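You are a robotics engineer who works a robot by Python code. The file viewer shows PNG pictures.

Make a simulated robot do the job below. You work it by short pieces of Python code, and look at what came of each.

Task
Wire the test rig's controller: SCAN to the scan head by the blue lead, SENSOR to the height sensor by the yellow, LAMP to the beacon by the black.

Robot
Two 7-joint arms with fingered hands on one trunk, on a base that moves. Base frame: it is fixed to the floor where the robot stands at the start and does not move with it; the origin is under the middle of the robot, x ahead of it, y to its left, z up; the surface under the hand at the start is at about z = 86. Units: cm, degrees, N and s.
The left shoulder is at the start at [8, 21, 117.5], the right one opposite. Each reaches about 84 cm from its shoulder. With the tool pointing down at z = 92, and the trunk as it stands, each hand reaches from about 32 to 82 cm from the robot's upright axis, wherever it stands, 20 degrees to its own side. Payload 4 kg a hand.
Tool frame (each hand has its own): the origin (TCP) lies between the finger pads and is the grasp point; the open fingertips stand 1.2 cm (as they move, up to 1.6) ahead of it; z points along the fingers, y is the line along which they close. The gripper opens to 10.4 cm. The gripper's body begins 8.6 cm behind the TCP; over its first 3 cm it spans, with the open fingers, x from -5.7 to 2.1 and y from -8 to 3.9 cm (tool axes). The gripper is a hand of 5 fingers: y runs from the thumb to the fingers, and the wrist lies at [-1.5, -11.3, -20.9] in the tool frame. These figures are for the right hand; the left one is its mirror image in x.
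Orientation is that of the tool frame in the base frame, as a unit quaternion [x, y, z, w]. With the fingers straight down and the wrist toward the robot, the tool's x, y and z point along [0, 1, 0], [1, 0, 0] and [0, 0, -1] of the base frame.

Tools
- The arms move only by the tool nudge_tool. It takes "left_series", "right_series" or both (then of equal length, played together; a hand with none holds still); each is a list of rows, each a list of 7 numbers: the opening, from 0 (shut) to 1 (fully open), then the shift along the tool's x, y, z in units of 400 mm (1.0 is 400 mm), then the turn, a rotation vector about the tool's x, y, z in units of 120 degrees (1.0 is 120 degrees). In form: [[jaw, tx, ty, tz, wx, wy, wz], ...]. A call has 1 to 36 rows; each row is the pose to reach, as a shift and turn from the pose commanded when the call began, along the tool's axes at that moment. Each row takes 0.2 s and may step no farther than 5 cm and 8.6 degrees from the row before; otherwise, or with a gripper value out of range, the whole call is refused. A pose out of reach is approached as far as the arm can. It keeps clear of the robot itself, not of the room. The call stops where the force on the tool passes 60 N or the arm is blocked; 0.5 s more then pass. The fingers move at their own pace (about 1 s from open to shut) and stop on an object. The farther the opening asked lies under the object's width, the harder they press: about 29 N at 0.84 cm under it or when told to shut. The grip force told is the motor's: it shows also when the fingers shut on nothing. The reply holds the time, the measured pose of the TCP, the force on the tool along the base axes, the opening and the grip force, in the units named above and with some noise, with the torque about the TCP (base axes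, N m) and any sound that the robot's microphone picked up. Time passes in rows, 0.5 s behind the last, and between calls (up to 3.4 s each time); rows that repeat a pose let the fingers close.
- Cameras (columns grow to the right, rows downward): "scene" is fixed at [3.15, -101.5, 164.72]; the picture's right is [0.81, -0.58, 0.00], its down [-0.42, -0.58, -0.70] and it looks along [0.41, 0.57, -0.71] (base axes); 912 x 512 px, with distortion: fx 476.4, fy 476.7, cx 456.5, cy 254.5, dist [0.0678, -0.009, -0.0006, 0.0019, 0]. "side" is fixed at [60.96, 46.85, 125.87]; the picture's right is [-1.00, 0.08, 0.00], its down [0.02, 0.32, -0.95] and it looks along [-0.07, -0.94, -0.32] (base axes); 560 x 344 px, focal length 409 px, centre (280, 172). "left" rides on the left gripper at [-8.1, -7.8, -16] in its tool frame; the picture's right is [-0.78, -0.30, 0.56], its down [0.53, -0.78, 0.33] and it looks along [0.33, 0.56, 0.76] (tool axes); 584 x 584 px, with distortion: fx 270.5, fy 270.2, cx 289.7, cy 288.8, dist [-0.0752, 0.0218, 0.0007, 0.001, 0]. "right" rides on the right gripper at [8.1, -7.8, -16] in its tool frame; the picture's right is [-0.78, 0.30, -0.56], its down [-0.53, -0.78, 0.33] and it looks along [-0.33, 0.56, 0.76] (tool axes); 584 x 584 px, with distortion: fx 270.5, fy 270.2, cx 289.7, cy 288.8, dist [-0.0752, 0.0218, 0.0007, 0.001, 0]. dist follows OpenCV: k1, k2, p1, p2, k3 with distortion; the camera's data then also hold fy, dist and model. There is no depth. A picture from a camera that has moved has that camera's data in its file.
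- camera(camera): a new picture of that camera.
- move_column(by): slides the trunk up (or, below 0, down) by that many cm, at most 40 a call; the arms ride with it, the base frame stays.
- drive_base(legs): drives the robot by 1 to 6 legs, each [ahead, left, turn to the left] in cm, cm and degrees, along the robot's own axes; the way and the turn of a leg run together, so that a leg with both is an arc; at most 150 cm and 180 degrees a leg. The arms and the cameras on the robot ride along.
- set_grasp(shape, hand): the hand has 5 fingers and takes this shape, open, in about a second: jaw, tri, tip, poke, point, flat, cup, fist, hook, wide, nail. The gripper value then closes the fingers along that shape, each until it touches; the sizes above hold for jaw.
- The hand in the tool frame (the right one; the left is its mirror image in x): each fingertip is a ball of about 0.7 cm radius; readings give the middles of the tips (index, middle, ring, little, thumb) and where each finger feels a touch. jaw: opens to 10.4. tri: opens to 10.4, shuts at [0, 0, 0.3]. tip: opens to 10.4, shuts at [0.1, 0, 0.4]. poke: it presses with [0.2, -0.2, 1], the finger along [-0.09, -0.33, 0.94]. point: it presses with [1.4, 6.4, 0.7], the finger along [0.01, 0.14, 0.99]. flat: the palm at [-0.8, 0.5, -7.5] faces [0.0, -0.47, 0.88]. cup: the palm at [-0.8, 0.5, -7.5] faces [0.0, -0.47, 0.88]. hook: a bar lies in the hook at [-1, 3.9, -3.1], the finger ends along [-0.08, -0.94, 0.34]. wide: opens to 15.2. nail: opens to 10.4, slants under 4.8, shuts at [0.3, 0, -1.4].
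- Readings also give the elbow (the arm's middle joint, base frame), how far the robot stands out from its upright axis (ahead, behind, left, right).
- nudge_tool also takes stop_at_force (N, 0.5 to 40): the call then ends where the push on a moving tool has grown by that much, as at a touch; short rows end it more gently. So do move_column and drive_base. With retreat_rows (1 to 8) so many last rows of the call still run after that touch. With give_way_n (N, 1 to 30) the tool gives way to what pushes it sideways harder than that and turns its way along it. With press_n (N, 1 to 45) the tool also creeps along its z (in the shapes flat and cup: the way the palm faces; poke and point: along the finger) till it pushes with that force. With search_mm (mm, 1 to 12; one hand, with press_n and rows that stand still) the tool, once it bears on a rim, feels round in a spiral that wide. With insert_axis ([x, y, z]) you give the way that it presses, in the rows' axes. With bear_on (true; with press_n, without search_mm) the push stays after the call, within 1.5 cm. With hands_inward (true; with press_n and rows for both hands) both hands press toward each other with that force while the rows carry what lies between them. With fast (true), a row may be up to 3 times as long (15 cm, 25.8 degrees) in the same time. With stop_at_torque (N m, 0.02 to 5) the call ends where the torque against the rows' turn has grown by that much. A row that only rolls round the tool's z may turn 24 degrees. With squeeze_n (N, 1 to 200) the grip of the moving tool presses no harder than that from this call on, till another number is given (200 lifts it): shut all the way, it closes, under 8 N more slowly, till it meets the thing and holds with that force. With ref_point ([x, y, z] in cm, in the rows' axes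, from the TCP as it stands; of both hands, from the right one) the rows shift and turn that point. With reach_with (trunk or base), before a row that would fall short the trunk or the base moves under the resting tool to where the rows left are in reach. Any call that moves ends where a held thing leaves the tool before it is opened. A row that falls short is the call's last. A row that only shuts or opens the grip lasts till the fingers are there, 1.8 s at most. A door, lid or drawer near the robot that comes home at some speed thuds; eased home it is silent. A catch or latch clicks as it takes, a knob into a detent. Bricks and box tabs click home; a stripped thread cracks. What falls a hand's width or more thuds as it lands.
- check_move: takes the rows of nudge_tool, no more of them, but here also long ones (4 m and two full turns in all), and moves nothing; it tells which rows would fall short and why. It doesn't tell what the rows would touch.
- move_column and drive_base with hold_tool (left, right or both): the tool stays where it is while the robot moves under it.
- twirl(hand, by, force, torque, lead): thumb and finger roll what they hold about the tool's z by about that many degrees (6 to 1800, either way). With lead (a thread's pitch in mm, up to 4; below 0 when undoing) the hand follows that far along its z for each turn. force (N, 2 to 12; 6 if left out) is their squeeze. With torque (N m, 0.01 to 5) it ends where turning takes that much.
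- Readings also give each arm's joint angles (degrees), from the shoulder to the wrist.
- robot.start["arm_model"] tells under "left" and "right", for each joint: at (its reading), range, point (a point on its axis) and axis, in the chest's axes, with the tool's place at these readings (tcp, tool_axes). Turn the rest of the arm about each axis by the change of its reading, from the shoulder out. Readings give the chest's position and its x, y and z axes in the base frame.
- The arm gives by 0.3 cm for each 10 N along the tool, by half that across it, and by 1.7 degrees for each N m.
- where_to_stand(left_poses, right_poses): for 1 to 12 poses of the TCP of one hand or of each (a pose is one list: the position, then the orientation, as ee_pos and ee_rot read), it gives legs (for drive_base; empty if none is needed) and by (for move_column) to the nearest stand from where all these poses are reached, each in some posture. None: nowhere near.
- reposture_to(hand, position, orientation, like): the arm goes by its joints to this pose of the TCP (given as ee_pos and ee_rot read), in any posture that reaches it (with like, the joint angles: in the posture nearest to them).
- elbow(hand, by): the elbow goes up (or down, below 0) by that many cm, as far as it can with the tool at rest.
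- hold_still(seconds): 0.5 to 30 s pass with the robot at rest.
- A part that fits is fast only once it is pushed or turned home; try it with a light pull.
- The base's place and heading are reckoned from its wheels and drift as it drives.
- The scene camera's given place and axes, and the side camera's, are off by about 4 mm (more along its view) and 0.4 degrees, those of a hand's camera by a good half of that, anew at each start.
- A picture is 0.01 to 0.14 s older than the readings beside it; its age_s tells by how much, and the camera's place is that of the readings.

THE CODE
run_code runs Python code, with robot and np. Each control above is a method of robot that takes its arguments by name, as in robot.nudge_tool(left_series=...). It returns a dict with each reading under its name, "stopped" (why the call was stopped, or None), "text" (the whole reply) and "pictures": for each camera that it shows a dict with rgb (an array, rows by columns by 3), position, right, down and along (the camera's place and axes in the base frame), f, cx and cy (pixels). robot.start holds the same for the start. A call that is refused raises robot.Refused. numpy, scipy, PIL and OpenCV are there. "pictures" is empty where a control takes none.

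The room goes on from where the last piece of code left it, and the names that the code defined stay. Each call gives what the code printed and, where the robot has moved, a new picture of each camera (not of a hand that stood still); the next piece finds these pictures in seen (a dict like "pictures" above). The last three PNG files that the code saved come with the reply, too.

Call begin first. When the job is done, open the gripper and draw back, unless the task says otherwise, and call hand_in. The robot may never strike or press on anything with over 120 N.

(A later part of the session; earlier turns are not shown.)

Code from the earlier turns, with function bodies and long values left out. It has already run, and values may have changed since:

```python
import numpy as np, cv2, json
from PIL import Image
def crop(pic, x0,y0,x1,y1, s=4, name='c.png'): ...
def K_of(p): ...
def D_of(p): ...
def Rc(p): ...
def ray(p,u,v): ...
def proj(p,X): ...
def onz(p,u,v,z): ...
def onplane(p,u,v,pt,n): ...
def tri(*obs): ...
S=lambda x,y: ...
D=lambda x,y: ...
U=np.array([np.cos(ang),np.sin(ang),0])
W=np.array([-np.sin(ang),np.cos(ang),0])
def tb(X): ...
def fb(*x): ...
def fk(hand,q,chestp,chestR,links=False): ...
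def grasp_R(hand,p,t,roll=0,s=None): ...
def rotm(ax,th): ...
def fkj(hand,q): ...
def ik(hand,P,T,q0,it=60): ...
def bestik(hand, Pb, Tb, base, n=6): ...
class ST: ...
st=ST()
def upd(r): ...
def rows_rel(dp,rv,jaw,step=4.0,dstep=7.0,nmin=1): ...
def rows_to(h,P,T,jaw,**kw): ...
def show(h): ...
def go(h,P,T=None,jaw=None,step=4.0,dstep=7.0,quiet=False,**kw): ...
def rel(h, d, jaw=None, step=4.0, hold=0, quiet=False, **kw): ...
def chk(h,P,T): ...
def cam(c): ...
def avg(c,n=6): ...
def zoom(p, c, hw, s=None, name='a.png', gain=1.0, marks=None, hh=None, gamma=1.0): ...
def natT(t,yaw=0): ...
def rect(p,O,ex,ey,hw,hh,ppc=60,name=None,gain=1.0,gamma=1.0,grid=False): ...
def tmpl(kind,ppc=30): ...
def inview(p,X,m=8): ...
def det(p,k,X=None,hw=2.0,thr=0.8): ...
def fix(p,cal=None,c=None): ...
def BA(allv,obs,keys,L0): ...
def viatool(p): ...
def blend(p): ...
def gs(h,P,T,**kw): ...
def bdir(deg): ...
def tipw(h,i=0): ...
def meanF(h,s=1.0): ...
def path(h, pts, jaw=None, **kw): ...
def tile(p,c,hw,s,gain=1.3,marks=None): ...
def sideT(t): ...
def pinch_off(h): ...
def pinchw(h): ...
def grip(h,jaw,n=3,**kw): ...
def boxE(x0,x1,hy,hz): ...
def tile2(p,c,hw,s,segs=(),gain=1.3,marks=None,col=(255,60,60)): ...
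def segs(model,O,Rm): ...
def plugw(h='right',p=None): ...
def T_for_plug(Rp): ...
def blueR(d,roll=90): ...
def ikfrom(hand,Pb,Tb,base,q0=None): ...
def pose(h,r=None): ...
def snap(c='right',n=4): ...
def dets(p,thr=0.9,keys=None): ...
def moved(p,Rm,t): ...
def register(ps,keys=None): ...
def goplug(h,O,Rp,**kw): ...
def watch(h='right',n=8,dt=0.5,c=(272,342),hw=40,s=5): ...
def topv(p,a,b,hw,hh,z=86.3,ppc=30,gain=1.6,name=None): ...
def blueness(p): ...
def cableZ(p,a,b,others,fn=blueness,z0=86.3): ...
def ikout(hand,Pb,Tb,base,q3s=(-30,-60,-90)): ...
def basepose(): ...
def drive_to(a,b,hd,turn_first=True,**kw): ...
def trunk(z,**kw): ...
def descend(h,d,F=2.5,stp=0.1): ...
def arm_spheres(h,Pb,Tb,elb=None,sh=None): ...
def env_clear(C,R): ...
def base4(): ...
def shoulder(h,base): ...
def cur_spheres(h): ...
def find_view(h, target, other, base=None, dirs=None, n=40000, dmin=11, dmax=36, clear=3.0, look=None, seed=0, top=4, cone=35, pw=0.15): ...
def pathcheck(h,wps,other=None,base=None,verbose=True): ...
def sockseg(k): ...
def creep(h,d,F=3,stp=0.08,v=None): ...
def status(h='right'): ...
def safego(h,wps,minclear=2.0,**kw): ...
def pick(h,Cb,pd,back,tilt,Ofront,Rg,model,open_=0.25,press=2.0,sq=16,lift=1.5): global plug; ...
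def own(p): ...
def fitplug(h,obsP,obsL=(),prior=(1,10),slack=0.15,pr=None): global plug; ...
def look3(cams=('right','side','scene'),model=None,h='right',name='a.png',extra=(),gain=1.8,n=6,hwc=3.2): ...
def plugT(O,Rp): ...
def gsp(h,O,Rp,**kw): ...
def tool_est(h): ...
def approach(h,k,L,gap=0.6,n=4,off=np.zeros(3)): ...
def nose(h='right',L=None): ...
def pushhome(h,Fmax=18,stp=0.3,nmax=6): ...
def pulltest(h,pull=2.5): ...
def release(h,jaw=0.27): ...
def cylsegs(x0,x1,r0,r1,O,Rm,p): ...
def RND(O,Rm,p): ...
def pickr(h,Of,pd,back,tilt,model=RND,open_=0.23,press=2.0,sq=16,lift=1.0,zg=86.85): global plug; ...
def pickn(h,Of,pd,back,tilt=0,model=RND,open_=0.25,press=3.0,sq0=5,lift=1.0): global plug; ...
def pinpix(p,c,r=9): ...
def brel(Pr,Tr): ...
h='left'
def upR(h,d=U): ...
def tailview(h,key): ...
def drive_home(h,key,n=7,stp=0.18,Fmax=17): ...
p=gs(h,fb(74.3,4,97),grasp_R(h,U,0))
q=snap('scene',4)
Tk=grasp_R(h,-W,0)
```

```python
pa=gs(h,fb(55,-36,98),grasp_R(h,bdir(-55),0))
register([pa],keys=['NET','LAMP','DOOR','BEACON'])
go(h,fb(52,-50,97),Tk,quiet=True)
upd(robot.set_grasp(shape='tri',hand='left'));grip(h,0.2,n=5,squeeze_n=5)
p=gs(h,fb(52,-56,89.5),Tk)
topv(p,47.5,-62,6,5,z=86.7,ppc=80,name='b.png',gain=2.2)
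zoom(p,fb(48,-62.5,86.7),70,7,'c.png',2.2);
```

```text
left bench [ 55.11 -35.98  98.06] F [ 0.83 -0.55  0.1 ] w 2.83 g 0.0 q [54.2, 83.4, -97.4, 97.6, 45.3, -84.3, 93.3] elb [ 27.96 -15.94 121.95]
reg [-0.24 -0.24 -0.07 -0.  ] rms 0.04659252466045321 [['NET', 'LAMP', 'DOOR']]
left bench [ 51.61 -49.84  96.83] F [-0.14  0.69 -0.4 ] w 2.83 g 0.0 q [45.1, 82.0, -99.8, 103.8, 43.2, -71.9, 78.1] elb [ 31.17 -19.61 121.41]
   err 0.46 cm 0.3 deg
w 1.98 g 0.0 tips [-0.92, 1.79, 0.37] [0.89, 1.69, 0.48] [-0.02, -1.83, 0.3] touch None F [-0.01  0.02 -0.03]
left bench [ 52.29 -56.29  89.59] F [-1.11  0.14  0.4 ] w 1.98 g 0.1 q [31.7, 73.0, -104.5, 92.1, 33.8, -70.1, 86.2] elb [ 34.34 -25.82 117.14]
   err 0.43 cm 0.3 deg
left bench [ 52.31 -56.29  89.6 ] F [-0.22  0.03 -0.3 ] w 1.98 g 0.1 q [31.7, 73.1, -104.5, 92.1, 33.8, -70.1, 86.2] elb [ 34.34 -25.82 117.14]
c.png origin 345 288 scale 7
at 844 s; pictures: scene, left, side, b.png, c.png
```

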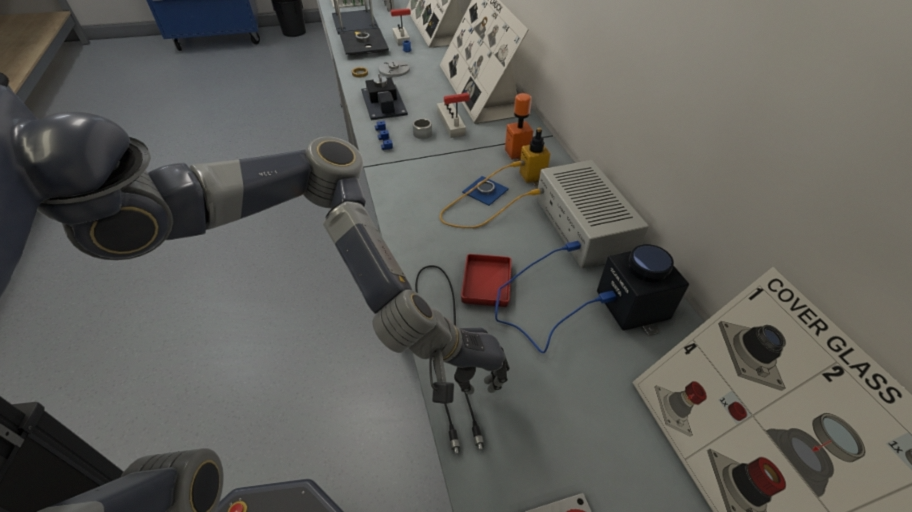

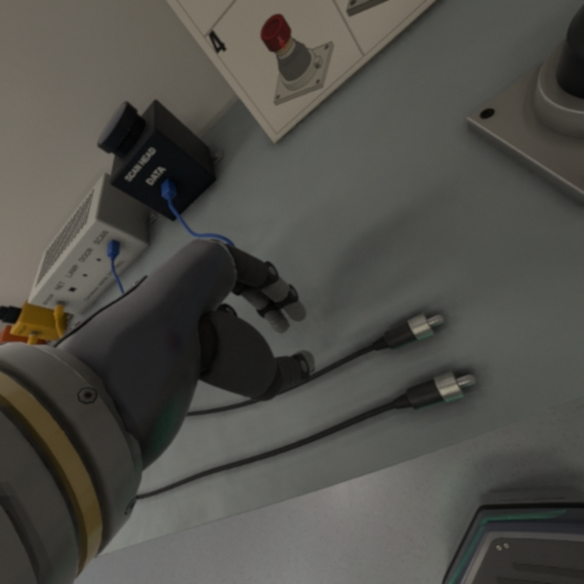

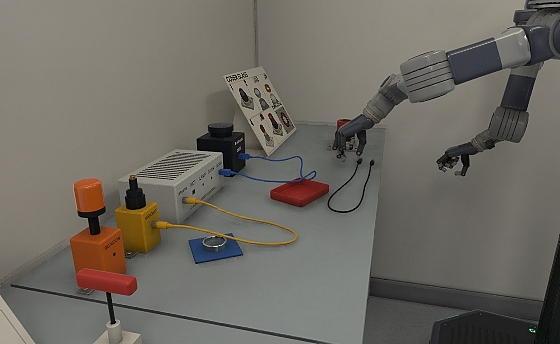

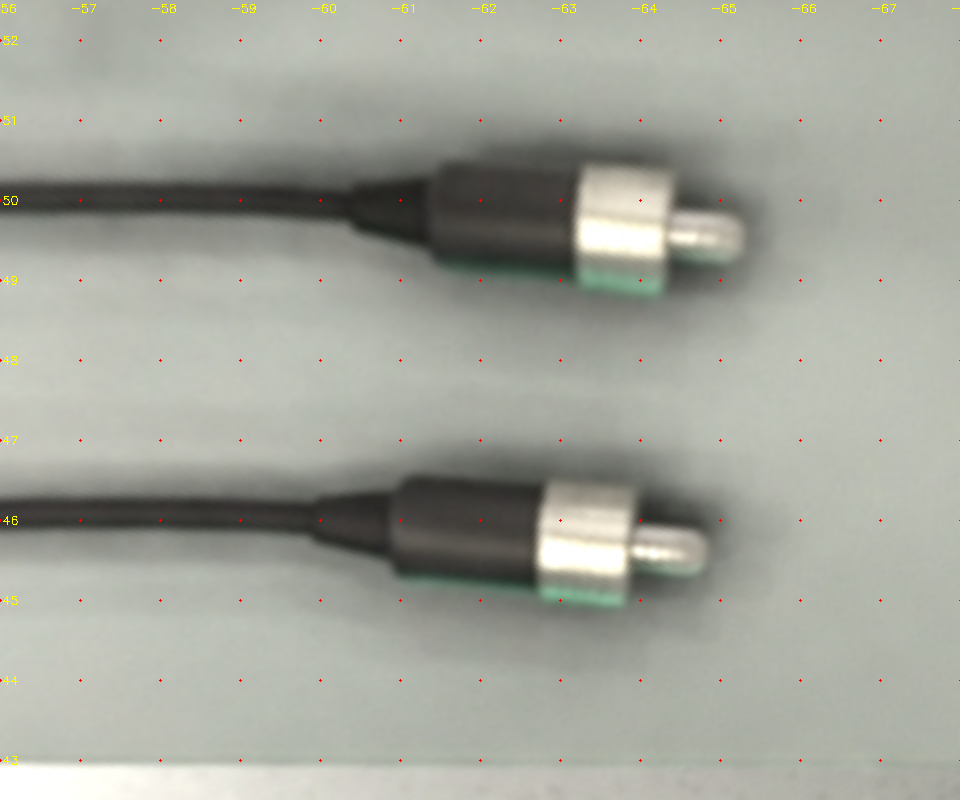

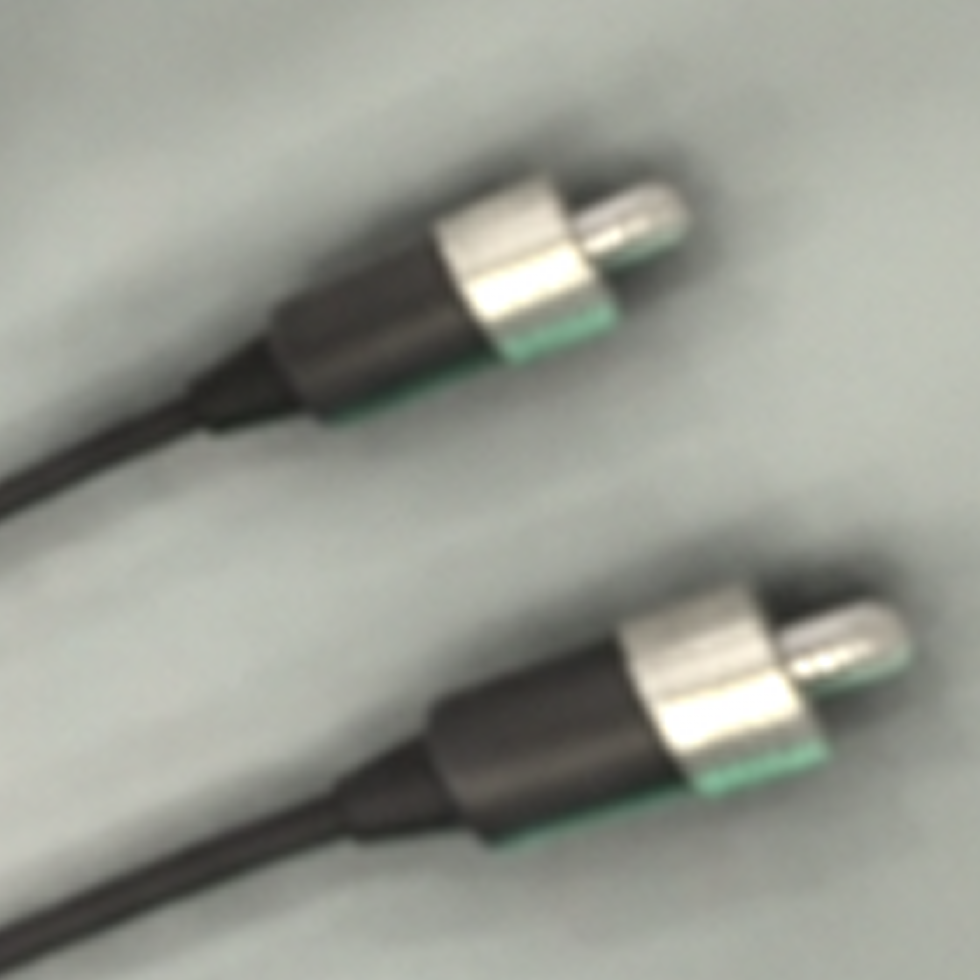

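```python
def BLK(O,Rm,p): return cylsegs(0.95,0,.3,.3,O,Rm,p)[:2]+[(O+Rm[:,0]*.95-Rm[:,1]*.1,O+Rm[:,0]*.95+Rm[:,1]*.1),(O+Rm[:,0]*.95-Rm[:,2]*.1,O+Rm[:,0]*.95+Rm[:,2]*.1)]+cylsegs(0,-1.1,.75,.75,O,Rm,p)+cylsegs(-1.1,-3,.625,.625,O,Rm,p)
PM=BLK
K1=fb(49.65,-64.35,86.78);pd=bdir(-94.7)
go(h,fb(50,-62.7,90),grasp_R(h,pd,0),quiet=True);upd(robot.hold_still(seconds=0.5));p=snap(h,4)
Image.fromarray(tile2(p,K1-pd,50,7,BLK(K1,blueR(pd,90),p),gain=2.2)).save('a.png')
```

```text
at 846 s; pictures: scene, left, side, a.png
```

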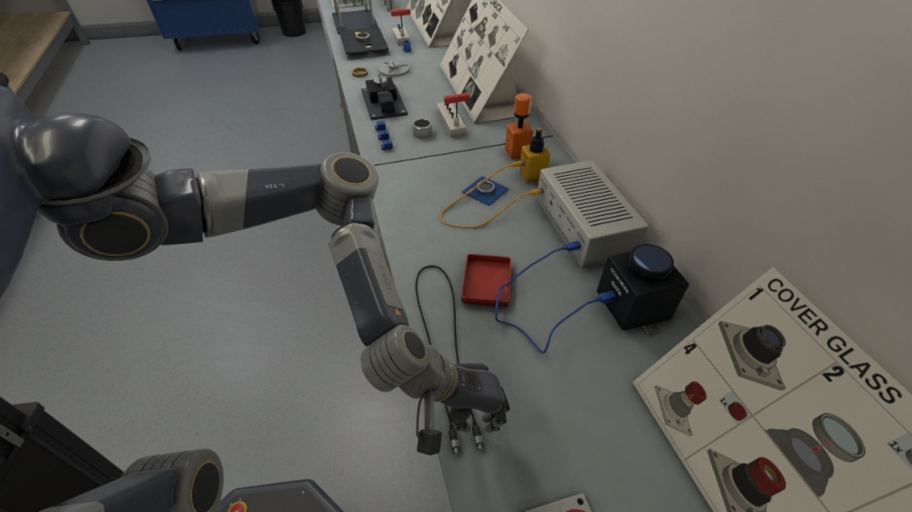

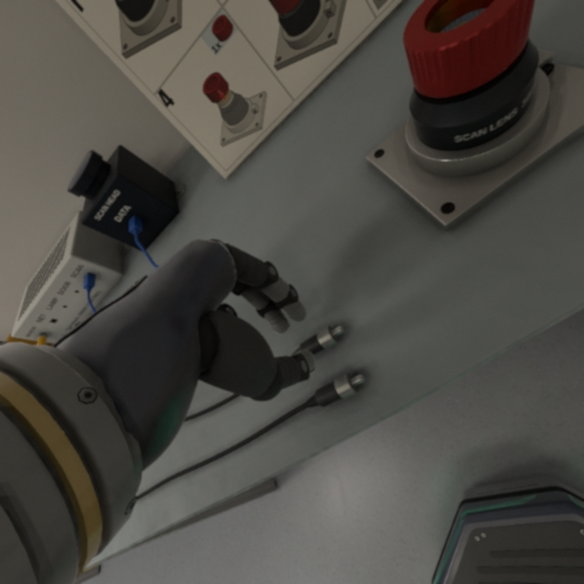

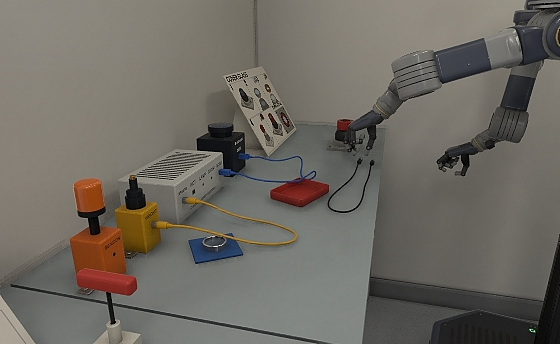

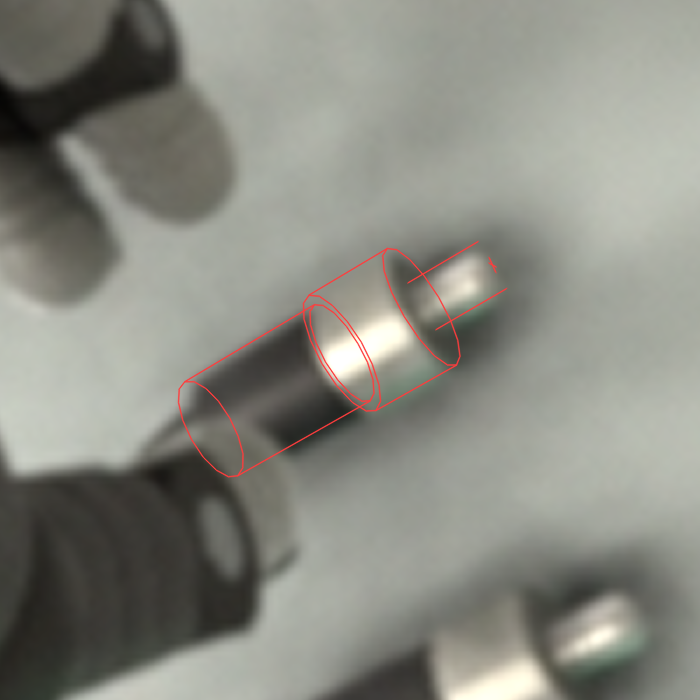

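```python
pickr(h,K1+U*0.12,pd,1.65,0,model=BLK,open_=0.19,press=2.0,sq=6,lift=0.5)
if st.r['left_width']>0.3:
    rel(h,[4.2,0,0],step=0.4,stop_at_force=3);upd(robot.hold_still(seconds=1))
    descend(h,0.9,F=1.5)
    grip(h,0.2,n=6);upd(robot.hold_still(seconds=1));rel(h,[0,0,3],step=0.4)
    p=gs(h,fb(55.5,-56,89.5),Tk)
    topv(p,50,-62,7,7,z=86.75,ppc=65,name='c.png',gain=2.2)
```

```text
err [-0.02 -0.04  0.04]
w 1.93 g 0.0 tips [-0.94, 1.67, 0.4] [0.89, 1.69, 0.48] [-0.02, -1.83, 0.3] touch None F [ 0.17 -0.1   0.1 ]
left bench [ 50.14 -62.6   87.13] F [-1.16  1.18  0.4 ] w 1.93 g 0.0 q [20.6, 70.0, -104.7, 86.7, 31.5, -70.3, 88.4] elb [ 35.18 -31.42 115.37]
w 0.91 g 6.0 tips [-0.89, 1.17, 0.41] [0.79, 1.22, 0.48] [-0.05, -1.24, 0.22] touch [[-0.84, 0.69, 0.48], [0.83, 0.76, 0.49], None, None, [-0.1, -0.7, 0.41]] F [ 0.38 -0.21  2.32]
w 0.91 g 5.6 tips [-0.89, 1.17, 0.41] [0.79, 1.22, 0.48] [-0.05, -1.24, 0.22] touch [[-0.96, 0.7, 0.46], [0.86, 0.72, 0.5], None, None, [-0.07, -0.75, 0.42]] F [ 0.26 -0.26  2.01]
[-1.73 -0.23  0.33]
[ 0.2   0.05 -0.19] [[-0.89, 1.17, 0.41], [0.84, 1.12, 0.47], [2.49, -0.47, -6.62], [3.71, -0.64, -7.09], [-0.12, -1.27, 0.39]] [[-0.9, 0.73, 0.51], [0.85, 0.52, 0.46], None, None, [-0.14, -0.8, 0.48]]
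left bench [ 54.25 -62.59  87.44] F [ 0.6   0.11 -1.  ] w 0.59 g 5.4 q [19.0, 71.3, -102.2, 78.4, 35.2, -65.5, 82.1] elb [ 35.45 -32.01 116.1 ]
STOPPED: stopped in row 7 (left hand): the force on the tool changed by as much as was asked; the commanded pose now lies on the row's line, as far along as the tool got
w 2.15 g 0.1 tips [-0.88, 1.76, 0.38] [0.91, 1.81, 0.42] [-0.03, -1.9, 0.32] touch None F [-0.08 -0.18  0.11]
left bench [ 54.35 -62.47  90.25] F [-0.32 -0.01 -0.1 ] w 2.15 g 0.1 q [20.0, 73.3, -99.7, 81.2, 37.2, -68.5, 80.4] elb [ 36.02 -31.17 116.88]
left bench [ 55.51 -56.11  89.58] F [-0.82 -0.08 -0.3 ] w 2.15 g 0.1 q [30.3, 73.0, -102.7, 85.4, 35.4, -66.2, 81.5] elb [ 34.32 -26.62 116.87]
at 869 s; pictures: scene, left, side, b.png, c.png
```

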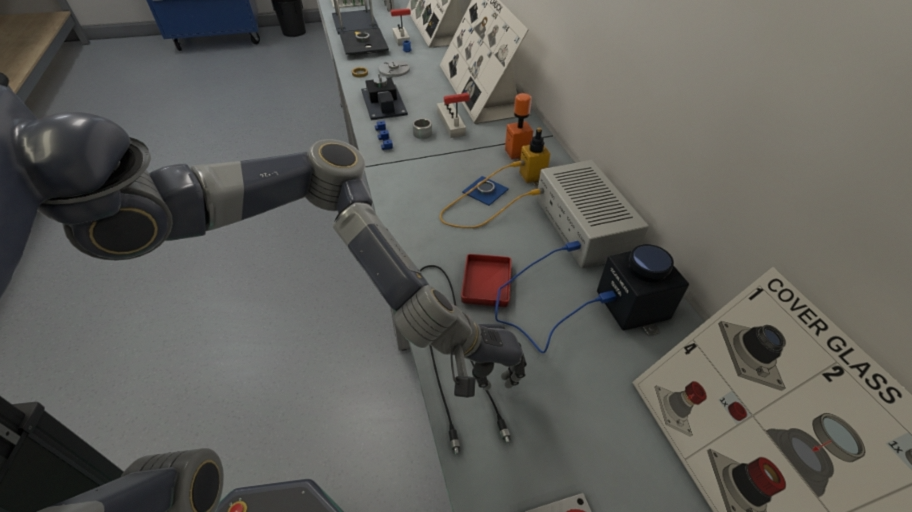

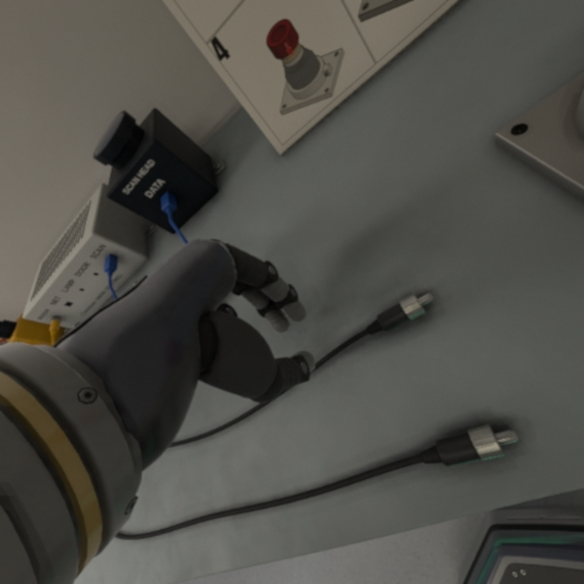

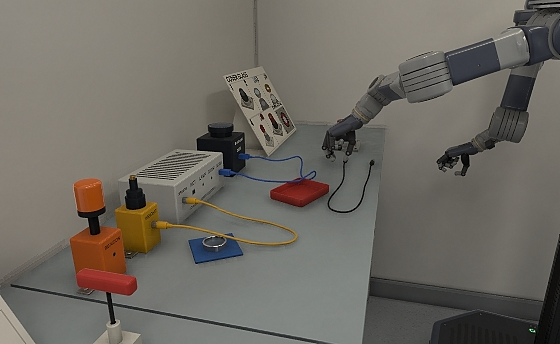

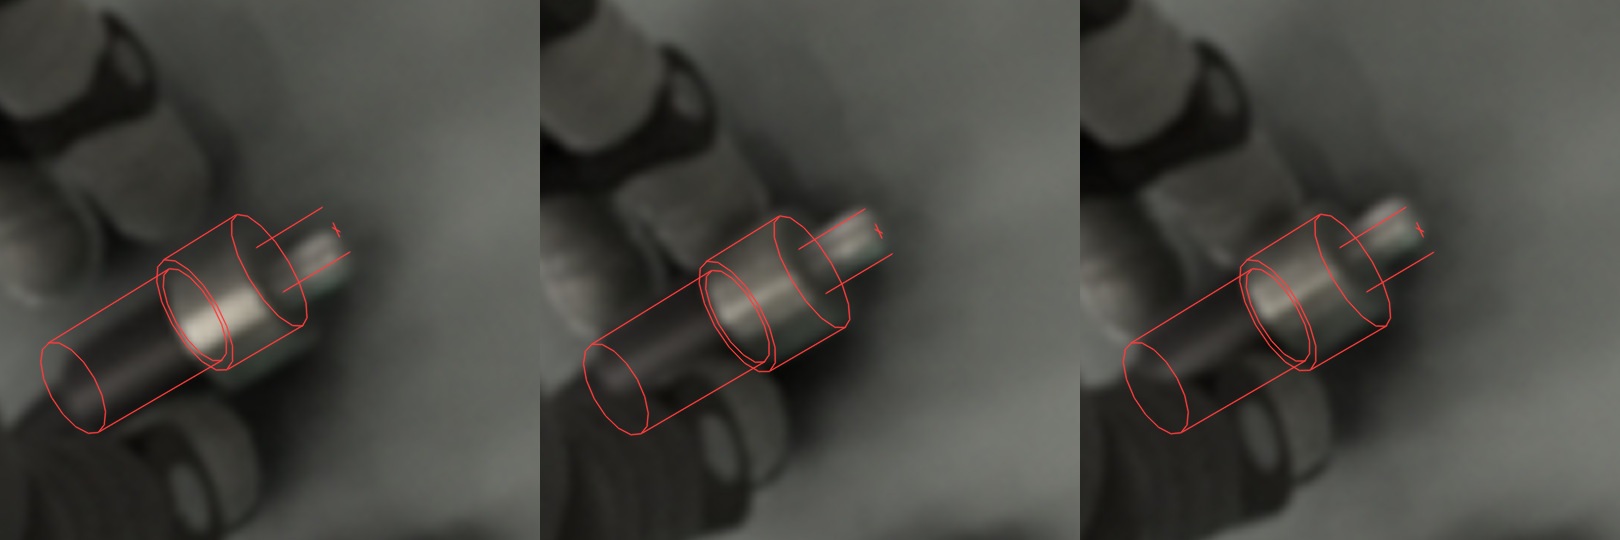

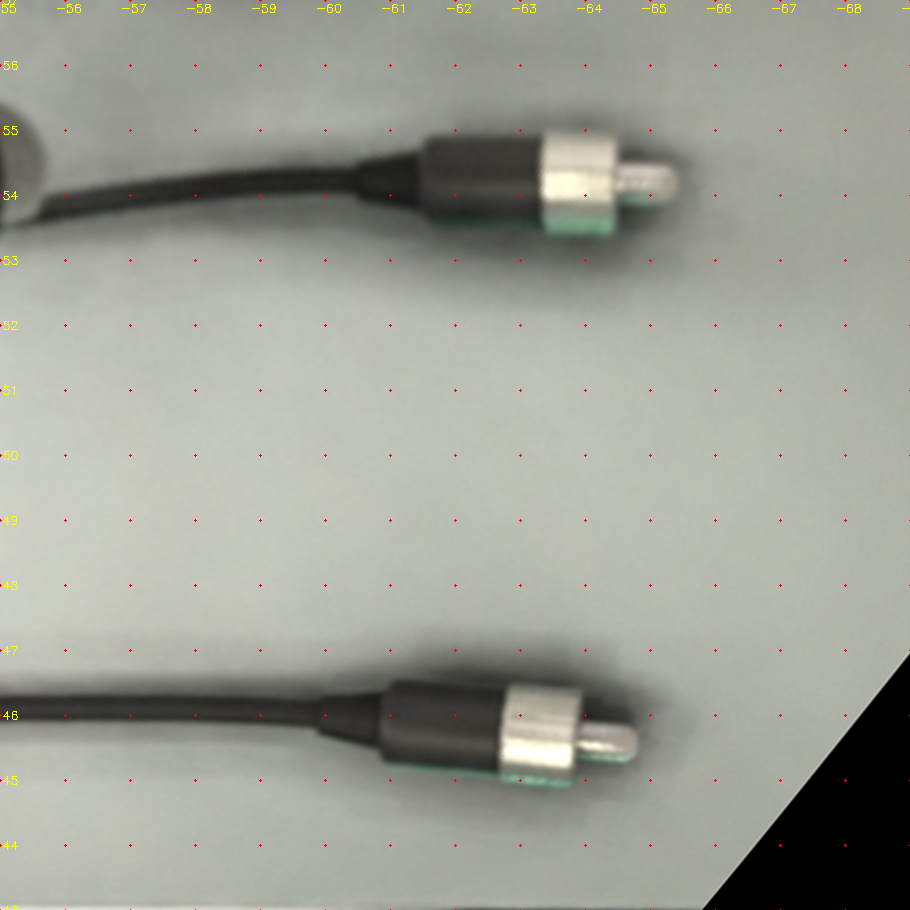

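```python
go(h,fb(55,-58,94),Tk,quiet=True)
upd(robot.set_grasp(shape='nail',hand='left'));grip(h,0.24,n=5,squeeze_n=5)
K1=fb(54.2,-64.47,86.78);pd=bdir(-90.8)
go(h,fb(54.2,-62.2,90),grasp_R(h,pd,0),quiet=True)
pickn(h,K1,pd,2.0,model=BLK,open_=0.24)
grip(h,0,n=3,squeeze_n=7)
ps=look3(('left','scene'),BLK,h='left',gain=2.0,n=6)
```

```text
w 2.58 g 0.1 tips [-0.17, 1.93, -1.44] [0.95, -0.44, -4.79] [-0.33, -2.0, -1.47] touch None F [-0.03 -0.18  0.03]
err [ 0.15 -0.11 -0.24]
w 2.58 g 0.0 tips [-0.17, 1.93, -1.44] [0.95, -0.44, -4.79] [-0.33, -2.0, -1.47] touch [[-0.65, 1.54, -0.66], None, None, None, None] F [ 0.42 -0.06  0.53]
left bench [ 54.09 -62.06  85.14] F [-0.47 -0.17  3.6 ] w 2.58 g 0.0 q [18.7, 67.9, -102.8, 76.4, 31.5, -65.9, 86.2] elb [ 34.91 -32.19 114.4 ]
w 1.09 g 4.8 tips [-0.31, 1.1, -1.5] [0.8, -0.35, -5.56] [-0.19, -1.31, -1.59] touch [[-0.51, 1.0, -1.14], None, None, None, [-0.23, -0.77, -1.54]] F [0.38 0.08 2.83]
left bench [ 54.15 -62.01  85.17] F [0.5  0.07 4.1 ] w 1.09 g 4.8 q [18.7, 67.8, -102.8, 76.5, 31.3, -66.0, 86.3] elb [ 35.07 -32.34 114.19]
[-2.46  0.11 -1.6 ]
[ 0.11 -0.02 -0.25] [[-0.37, 1.09, -1.33], [0.77, -0.2, -5.69], [2.51, -0.51, -6.41], [3.62, -0.56, -6.86], [-0.34, -1.42, -1.56]] [[-0.4, 0.6, -1.34], None, None, None, [-0.31, -0.75, -1.53]]
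w 0.89 g 7.4 tips [-0.41, 0.95, -1.4] [0.72, -0.16, -5.94] [-0.34, -1.42, -1.56] touch [[-0.42, 0.6, -1.37], None, None, None, [-0.29, -0.78, -1.47]] F [ 0.01 -0.3  -0.07]
at 885 s; pictures: scene, left, side, b.png, a.png
```

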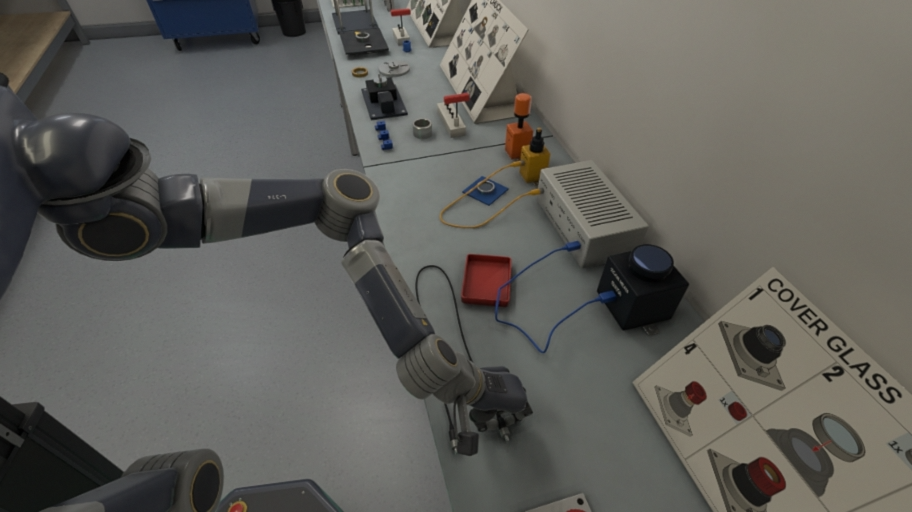

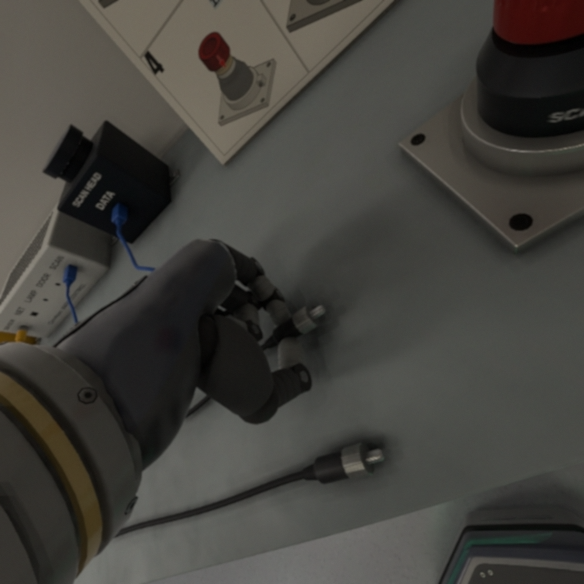

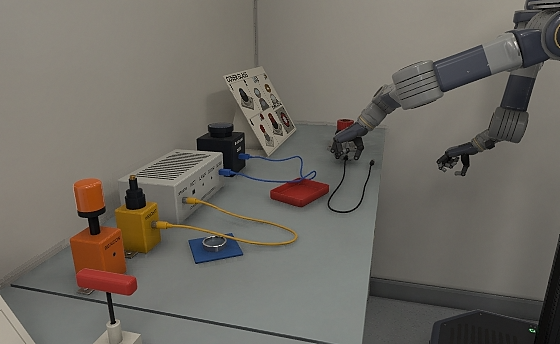

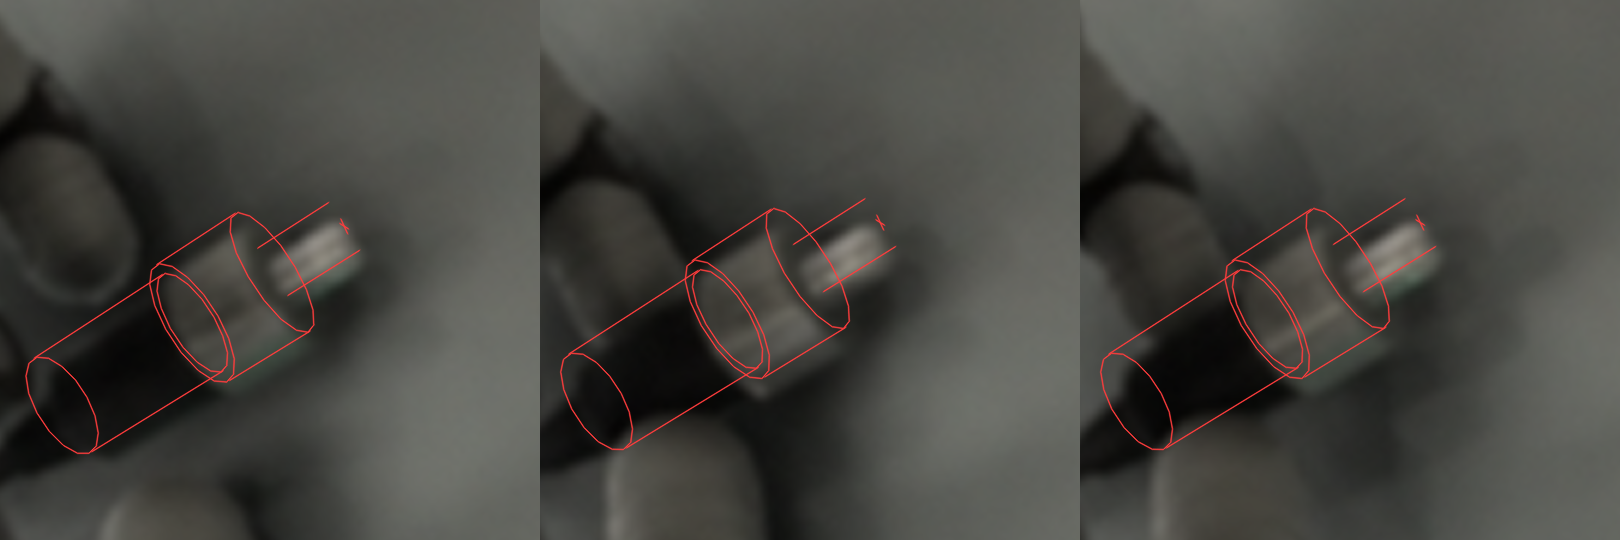

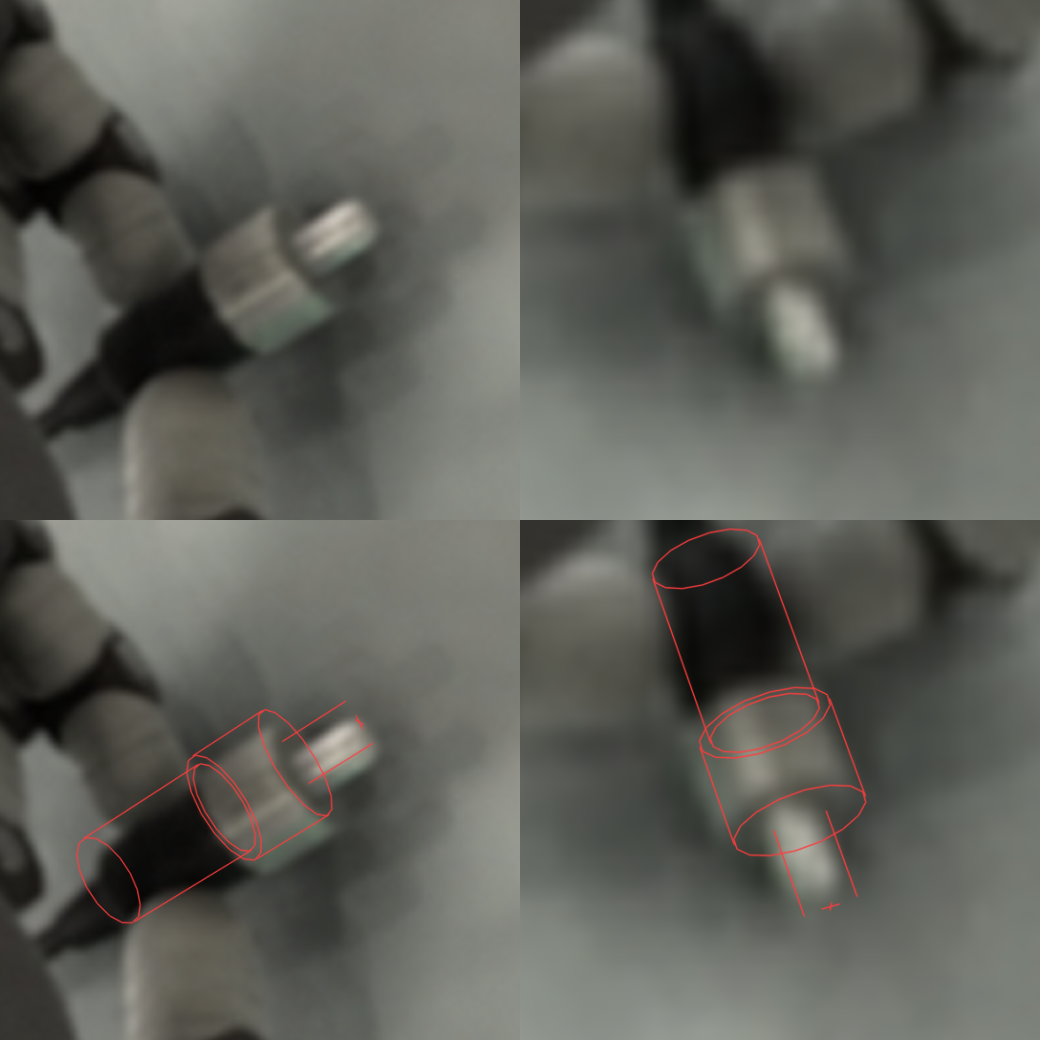

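```python
def stage(h,P,yaw,step=1.0):
    r=go(h,fb(*P),grasp_R(h,bdir(yaw),0),step=step,dstep=3,quiet=True);upd(robot.hold_still(seconds=0.7))
    print(P,yaw,'w',st.r[h+'_width'],'F',tb(st.r[h+'_mean force']),'pin',pinpix(snap(h,1),(317,313)))
    return snap('scene',2)['rgb'][130:480,340:640]
ims=[]
for P,y in[((56,-58.5,94),-85),((60,-53,102),-70),((64,-44,107),-52)]:
    ims.append(stage(h,P,y))
    if st.r[h+'_width']<0.4: break
Image.fromarray(cv2.resize(np.hstack(ims).astype(np.uint8),None,fx=1.6,fy=1.6)).save('b.png')
```

```text
(56, -58.5, 94) -85 w 0.88 F [ 0.02 -0.31 -0.35] pin [318.95 310.82]
(60, -53, 102) -70 w 0.83 F [ 0.15  0.21 -0.68] pin [317.82 309.65]
(64, -44, 107) -52 w 0.83 F [ 0.13  0.03 -0.29] pin [318.26 308.82]
at 894 s; pictures: scene, left, side, b.png
```

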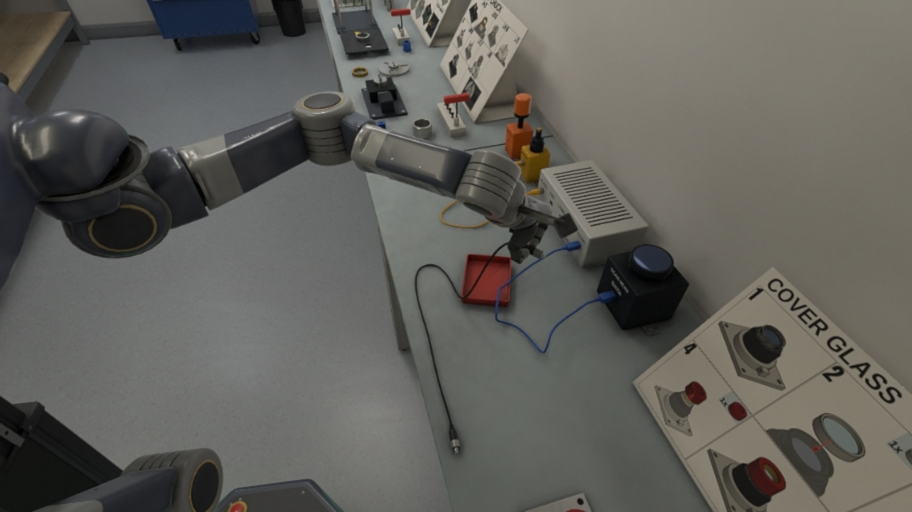

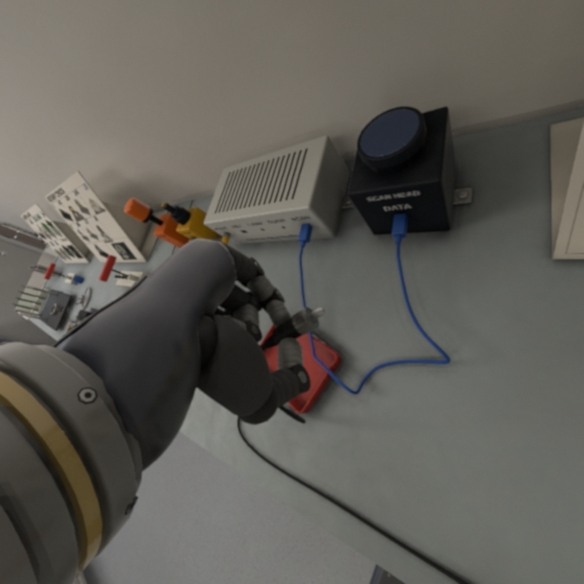

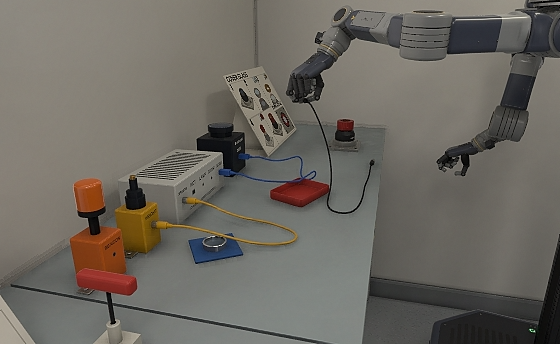

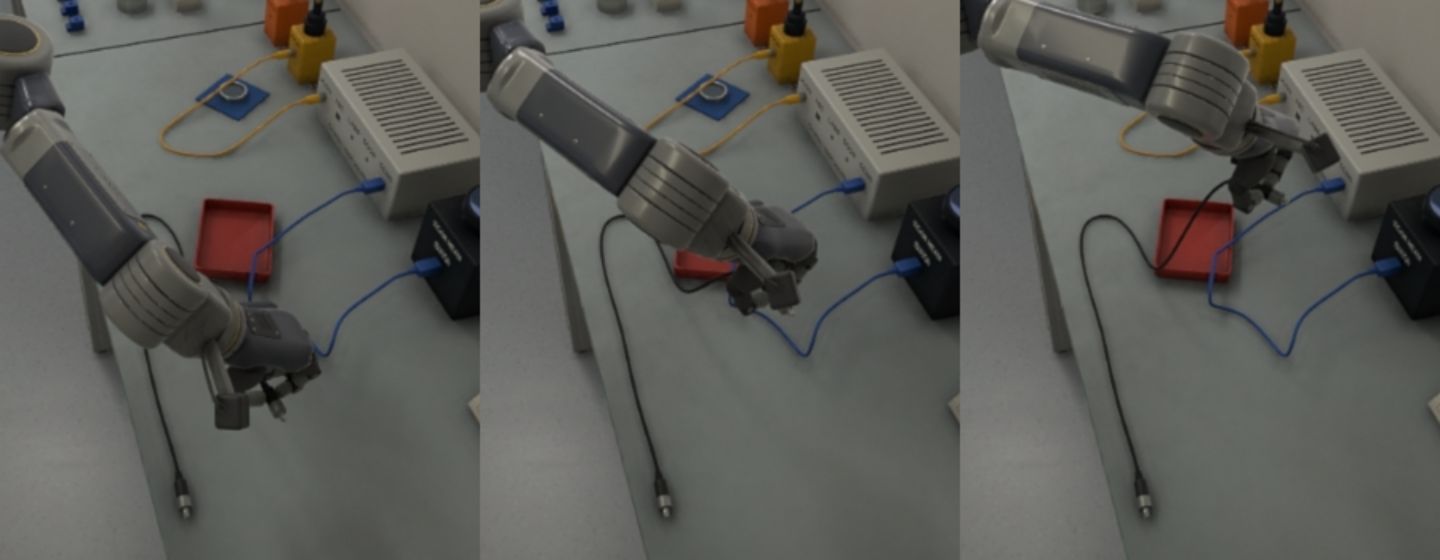

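```python
trunk(132);ims=[]
for P,y in[((64,-35,115),-40),((63,-22,115),-28),((62,-12,114),-20)]:
    w=pathcheck(h,[(fb(*P),grasp_R(h,bdir(y),0))])[0]
    if w[4]>0.3: break
    ims.append(stage(h,P,y))
    if st.r[h+'_width']<0.4: break
Image.fromarray(cv2.resize(np.hstack(ims).astype(np.uint8),None,fx=1.6,fy=1.6)).save('b.png')
```

```text
chest z 131.56
to [ 64. -35. 115.] env 23.8 (0, 'lens') arm 28.1 margin 22 err 0.00 q [ 38.  94. -87.  68.  56. -93.  87.]
(64, -35, 115) -40 w 0.86 F [-0.34 -0.03 -0.33] pin [320.67 312.66]
to [ 63. -22. 115.] env 25.1 (0, 'tray') arm 29.1 margin 20 err 0.00 q [ 50.  94. -87.  65.  55. -91.  85.]
(63, -22, 115) -28 w 0.86 F [-0.34 -0.05 -0.18] pin [322.42 315.3 ]
to [ 62. -12. 114.] env 25.0 (0, 'tray') arm 30.1 margin 22 err 0.00 q [ 56.  92. -85.  57.  52. -88.  79.]
(62, -12, 114) -20 w 0.82 F [-0.19  0.17 -0.55] pin [321.88 315.96]
at 908 s; pictures: scene, right, left, side, b.png
```

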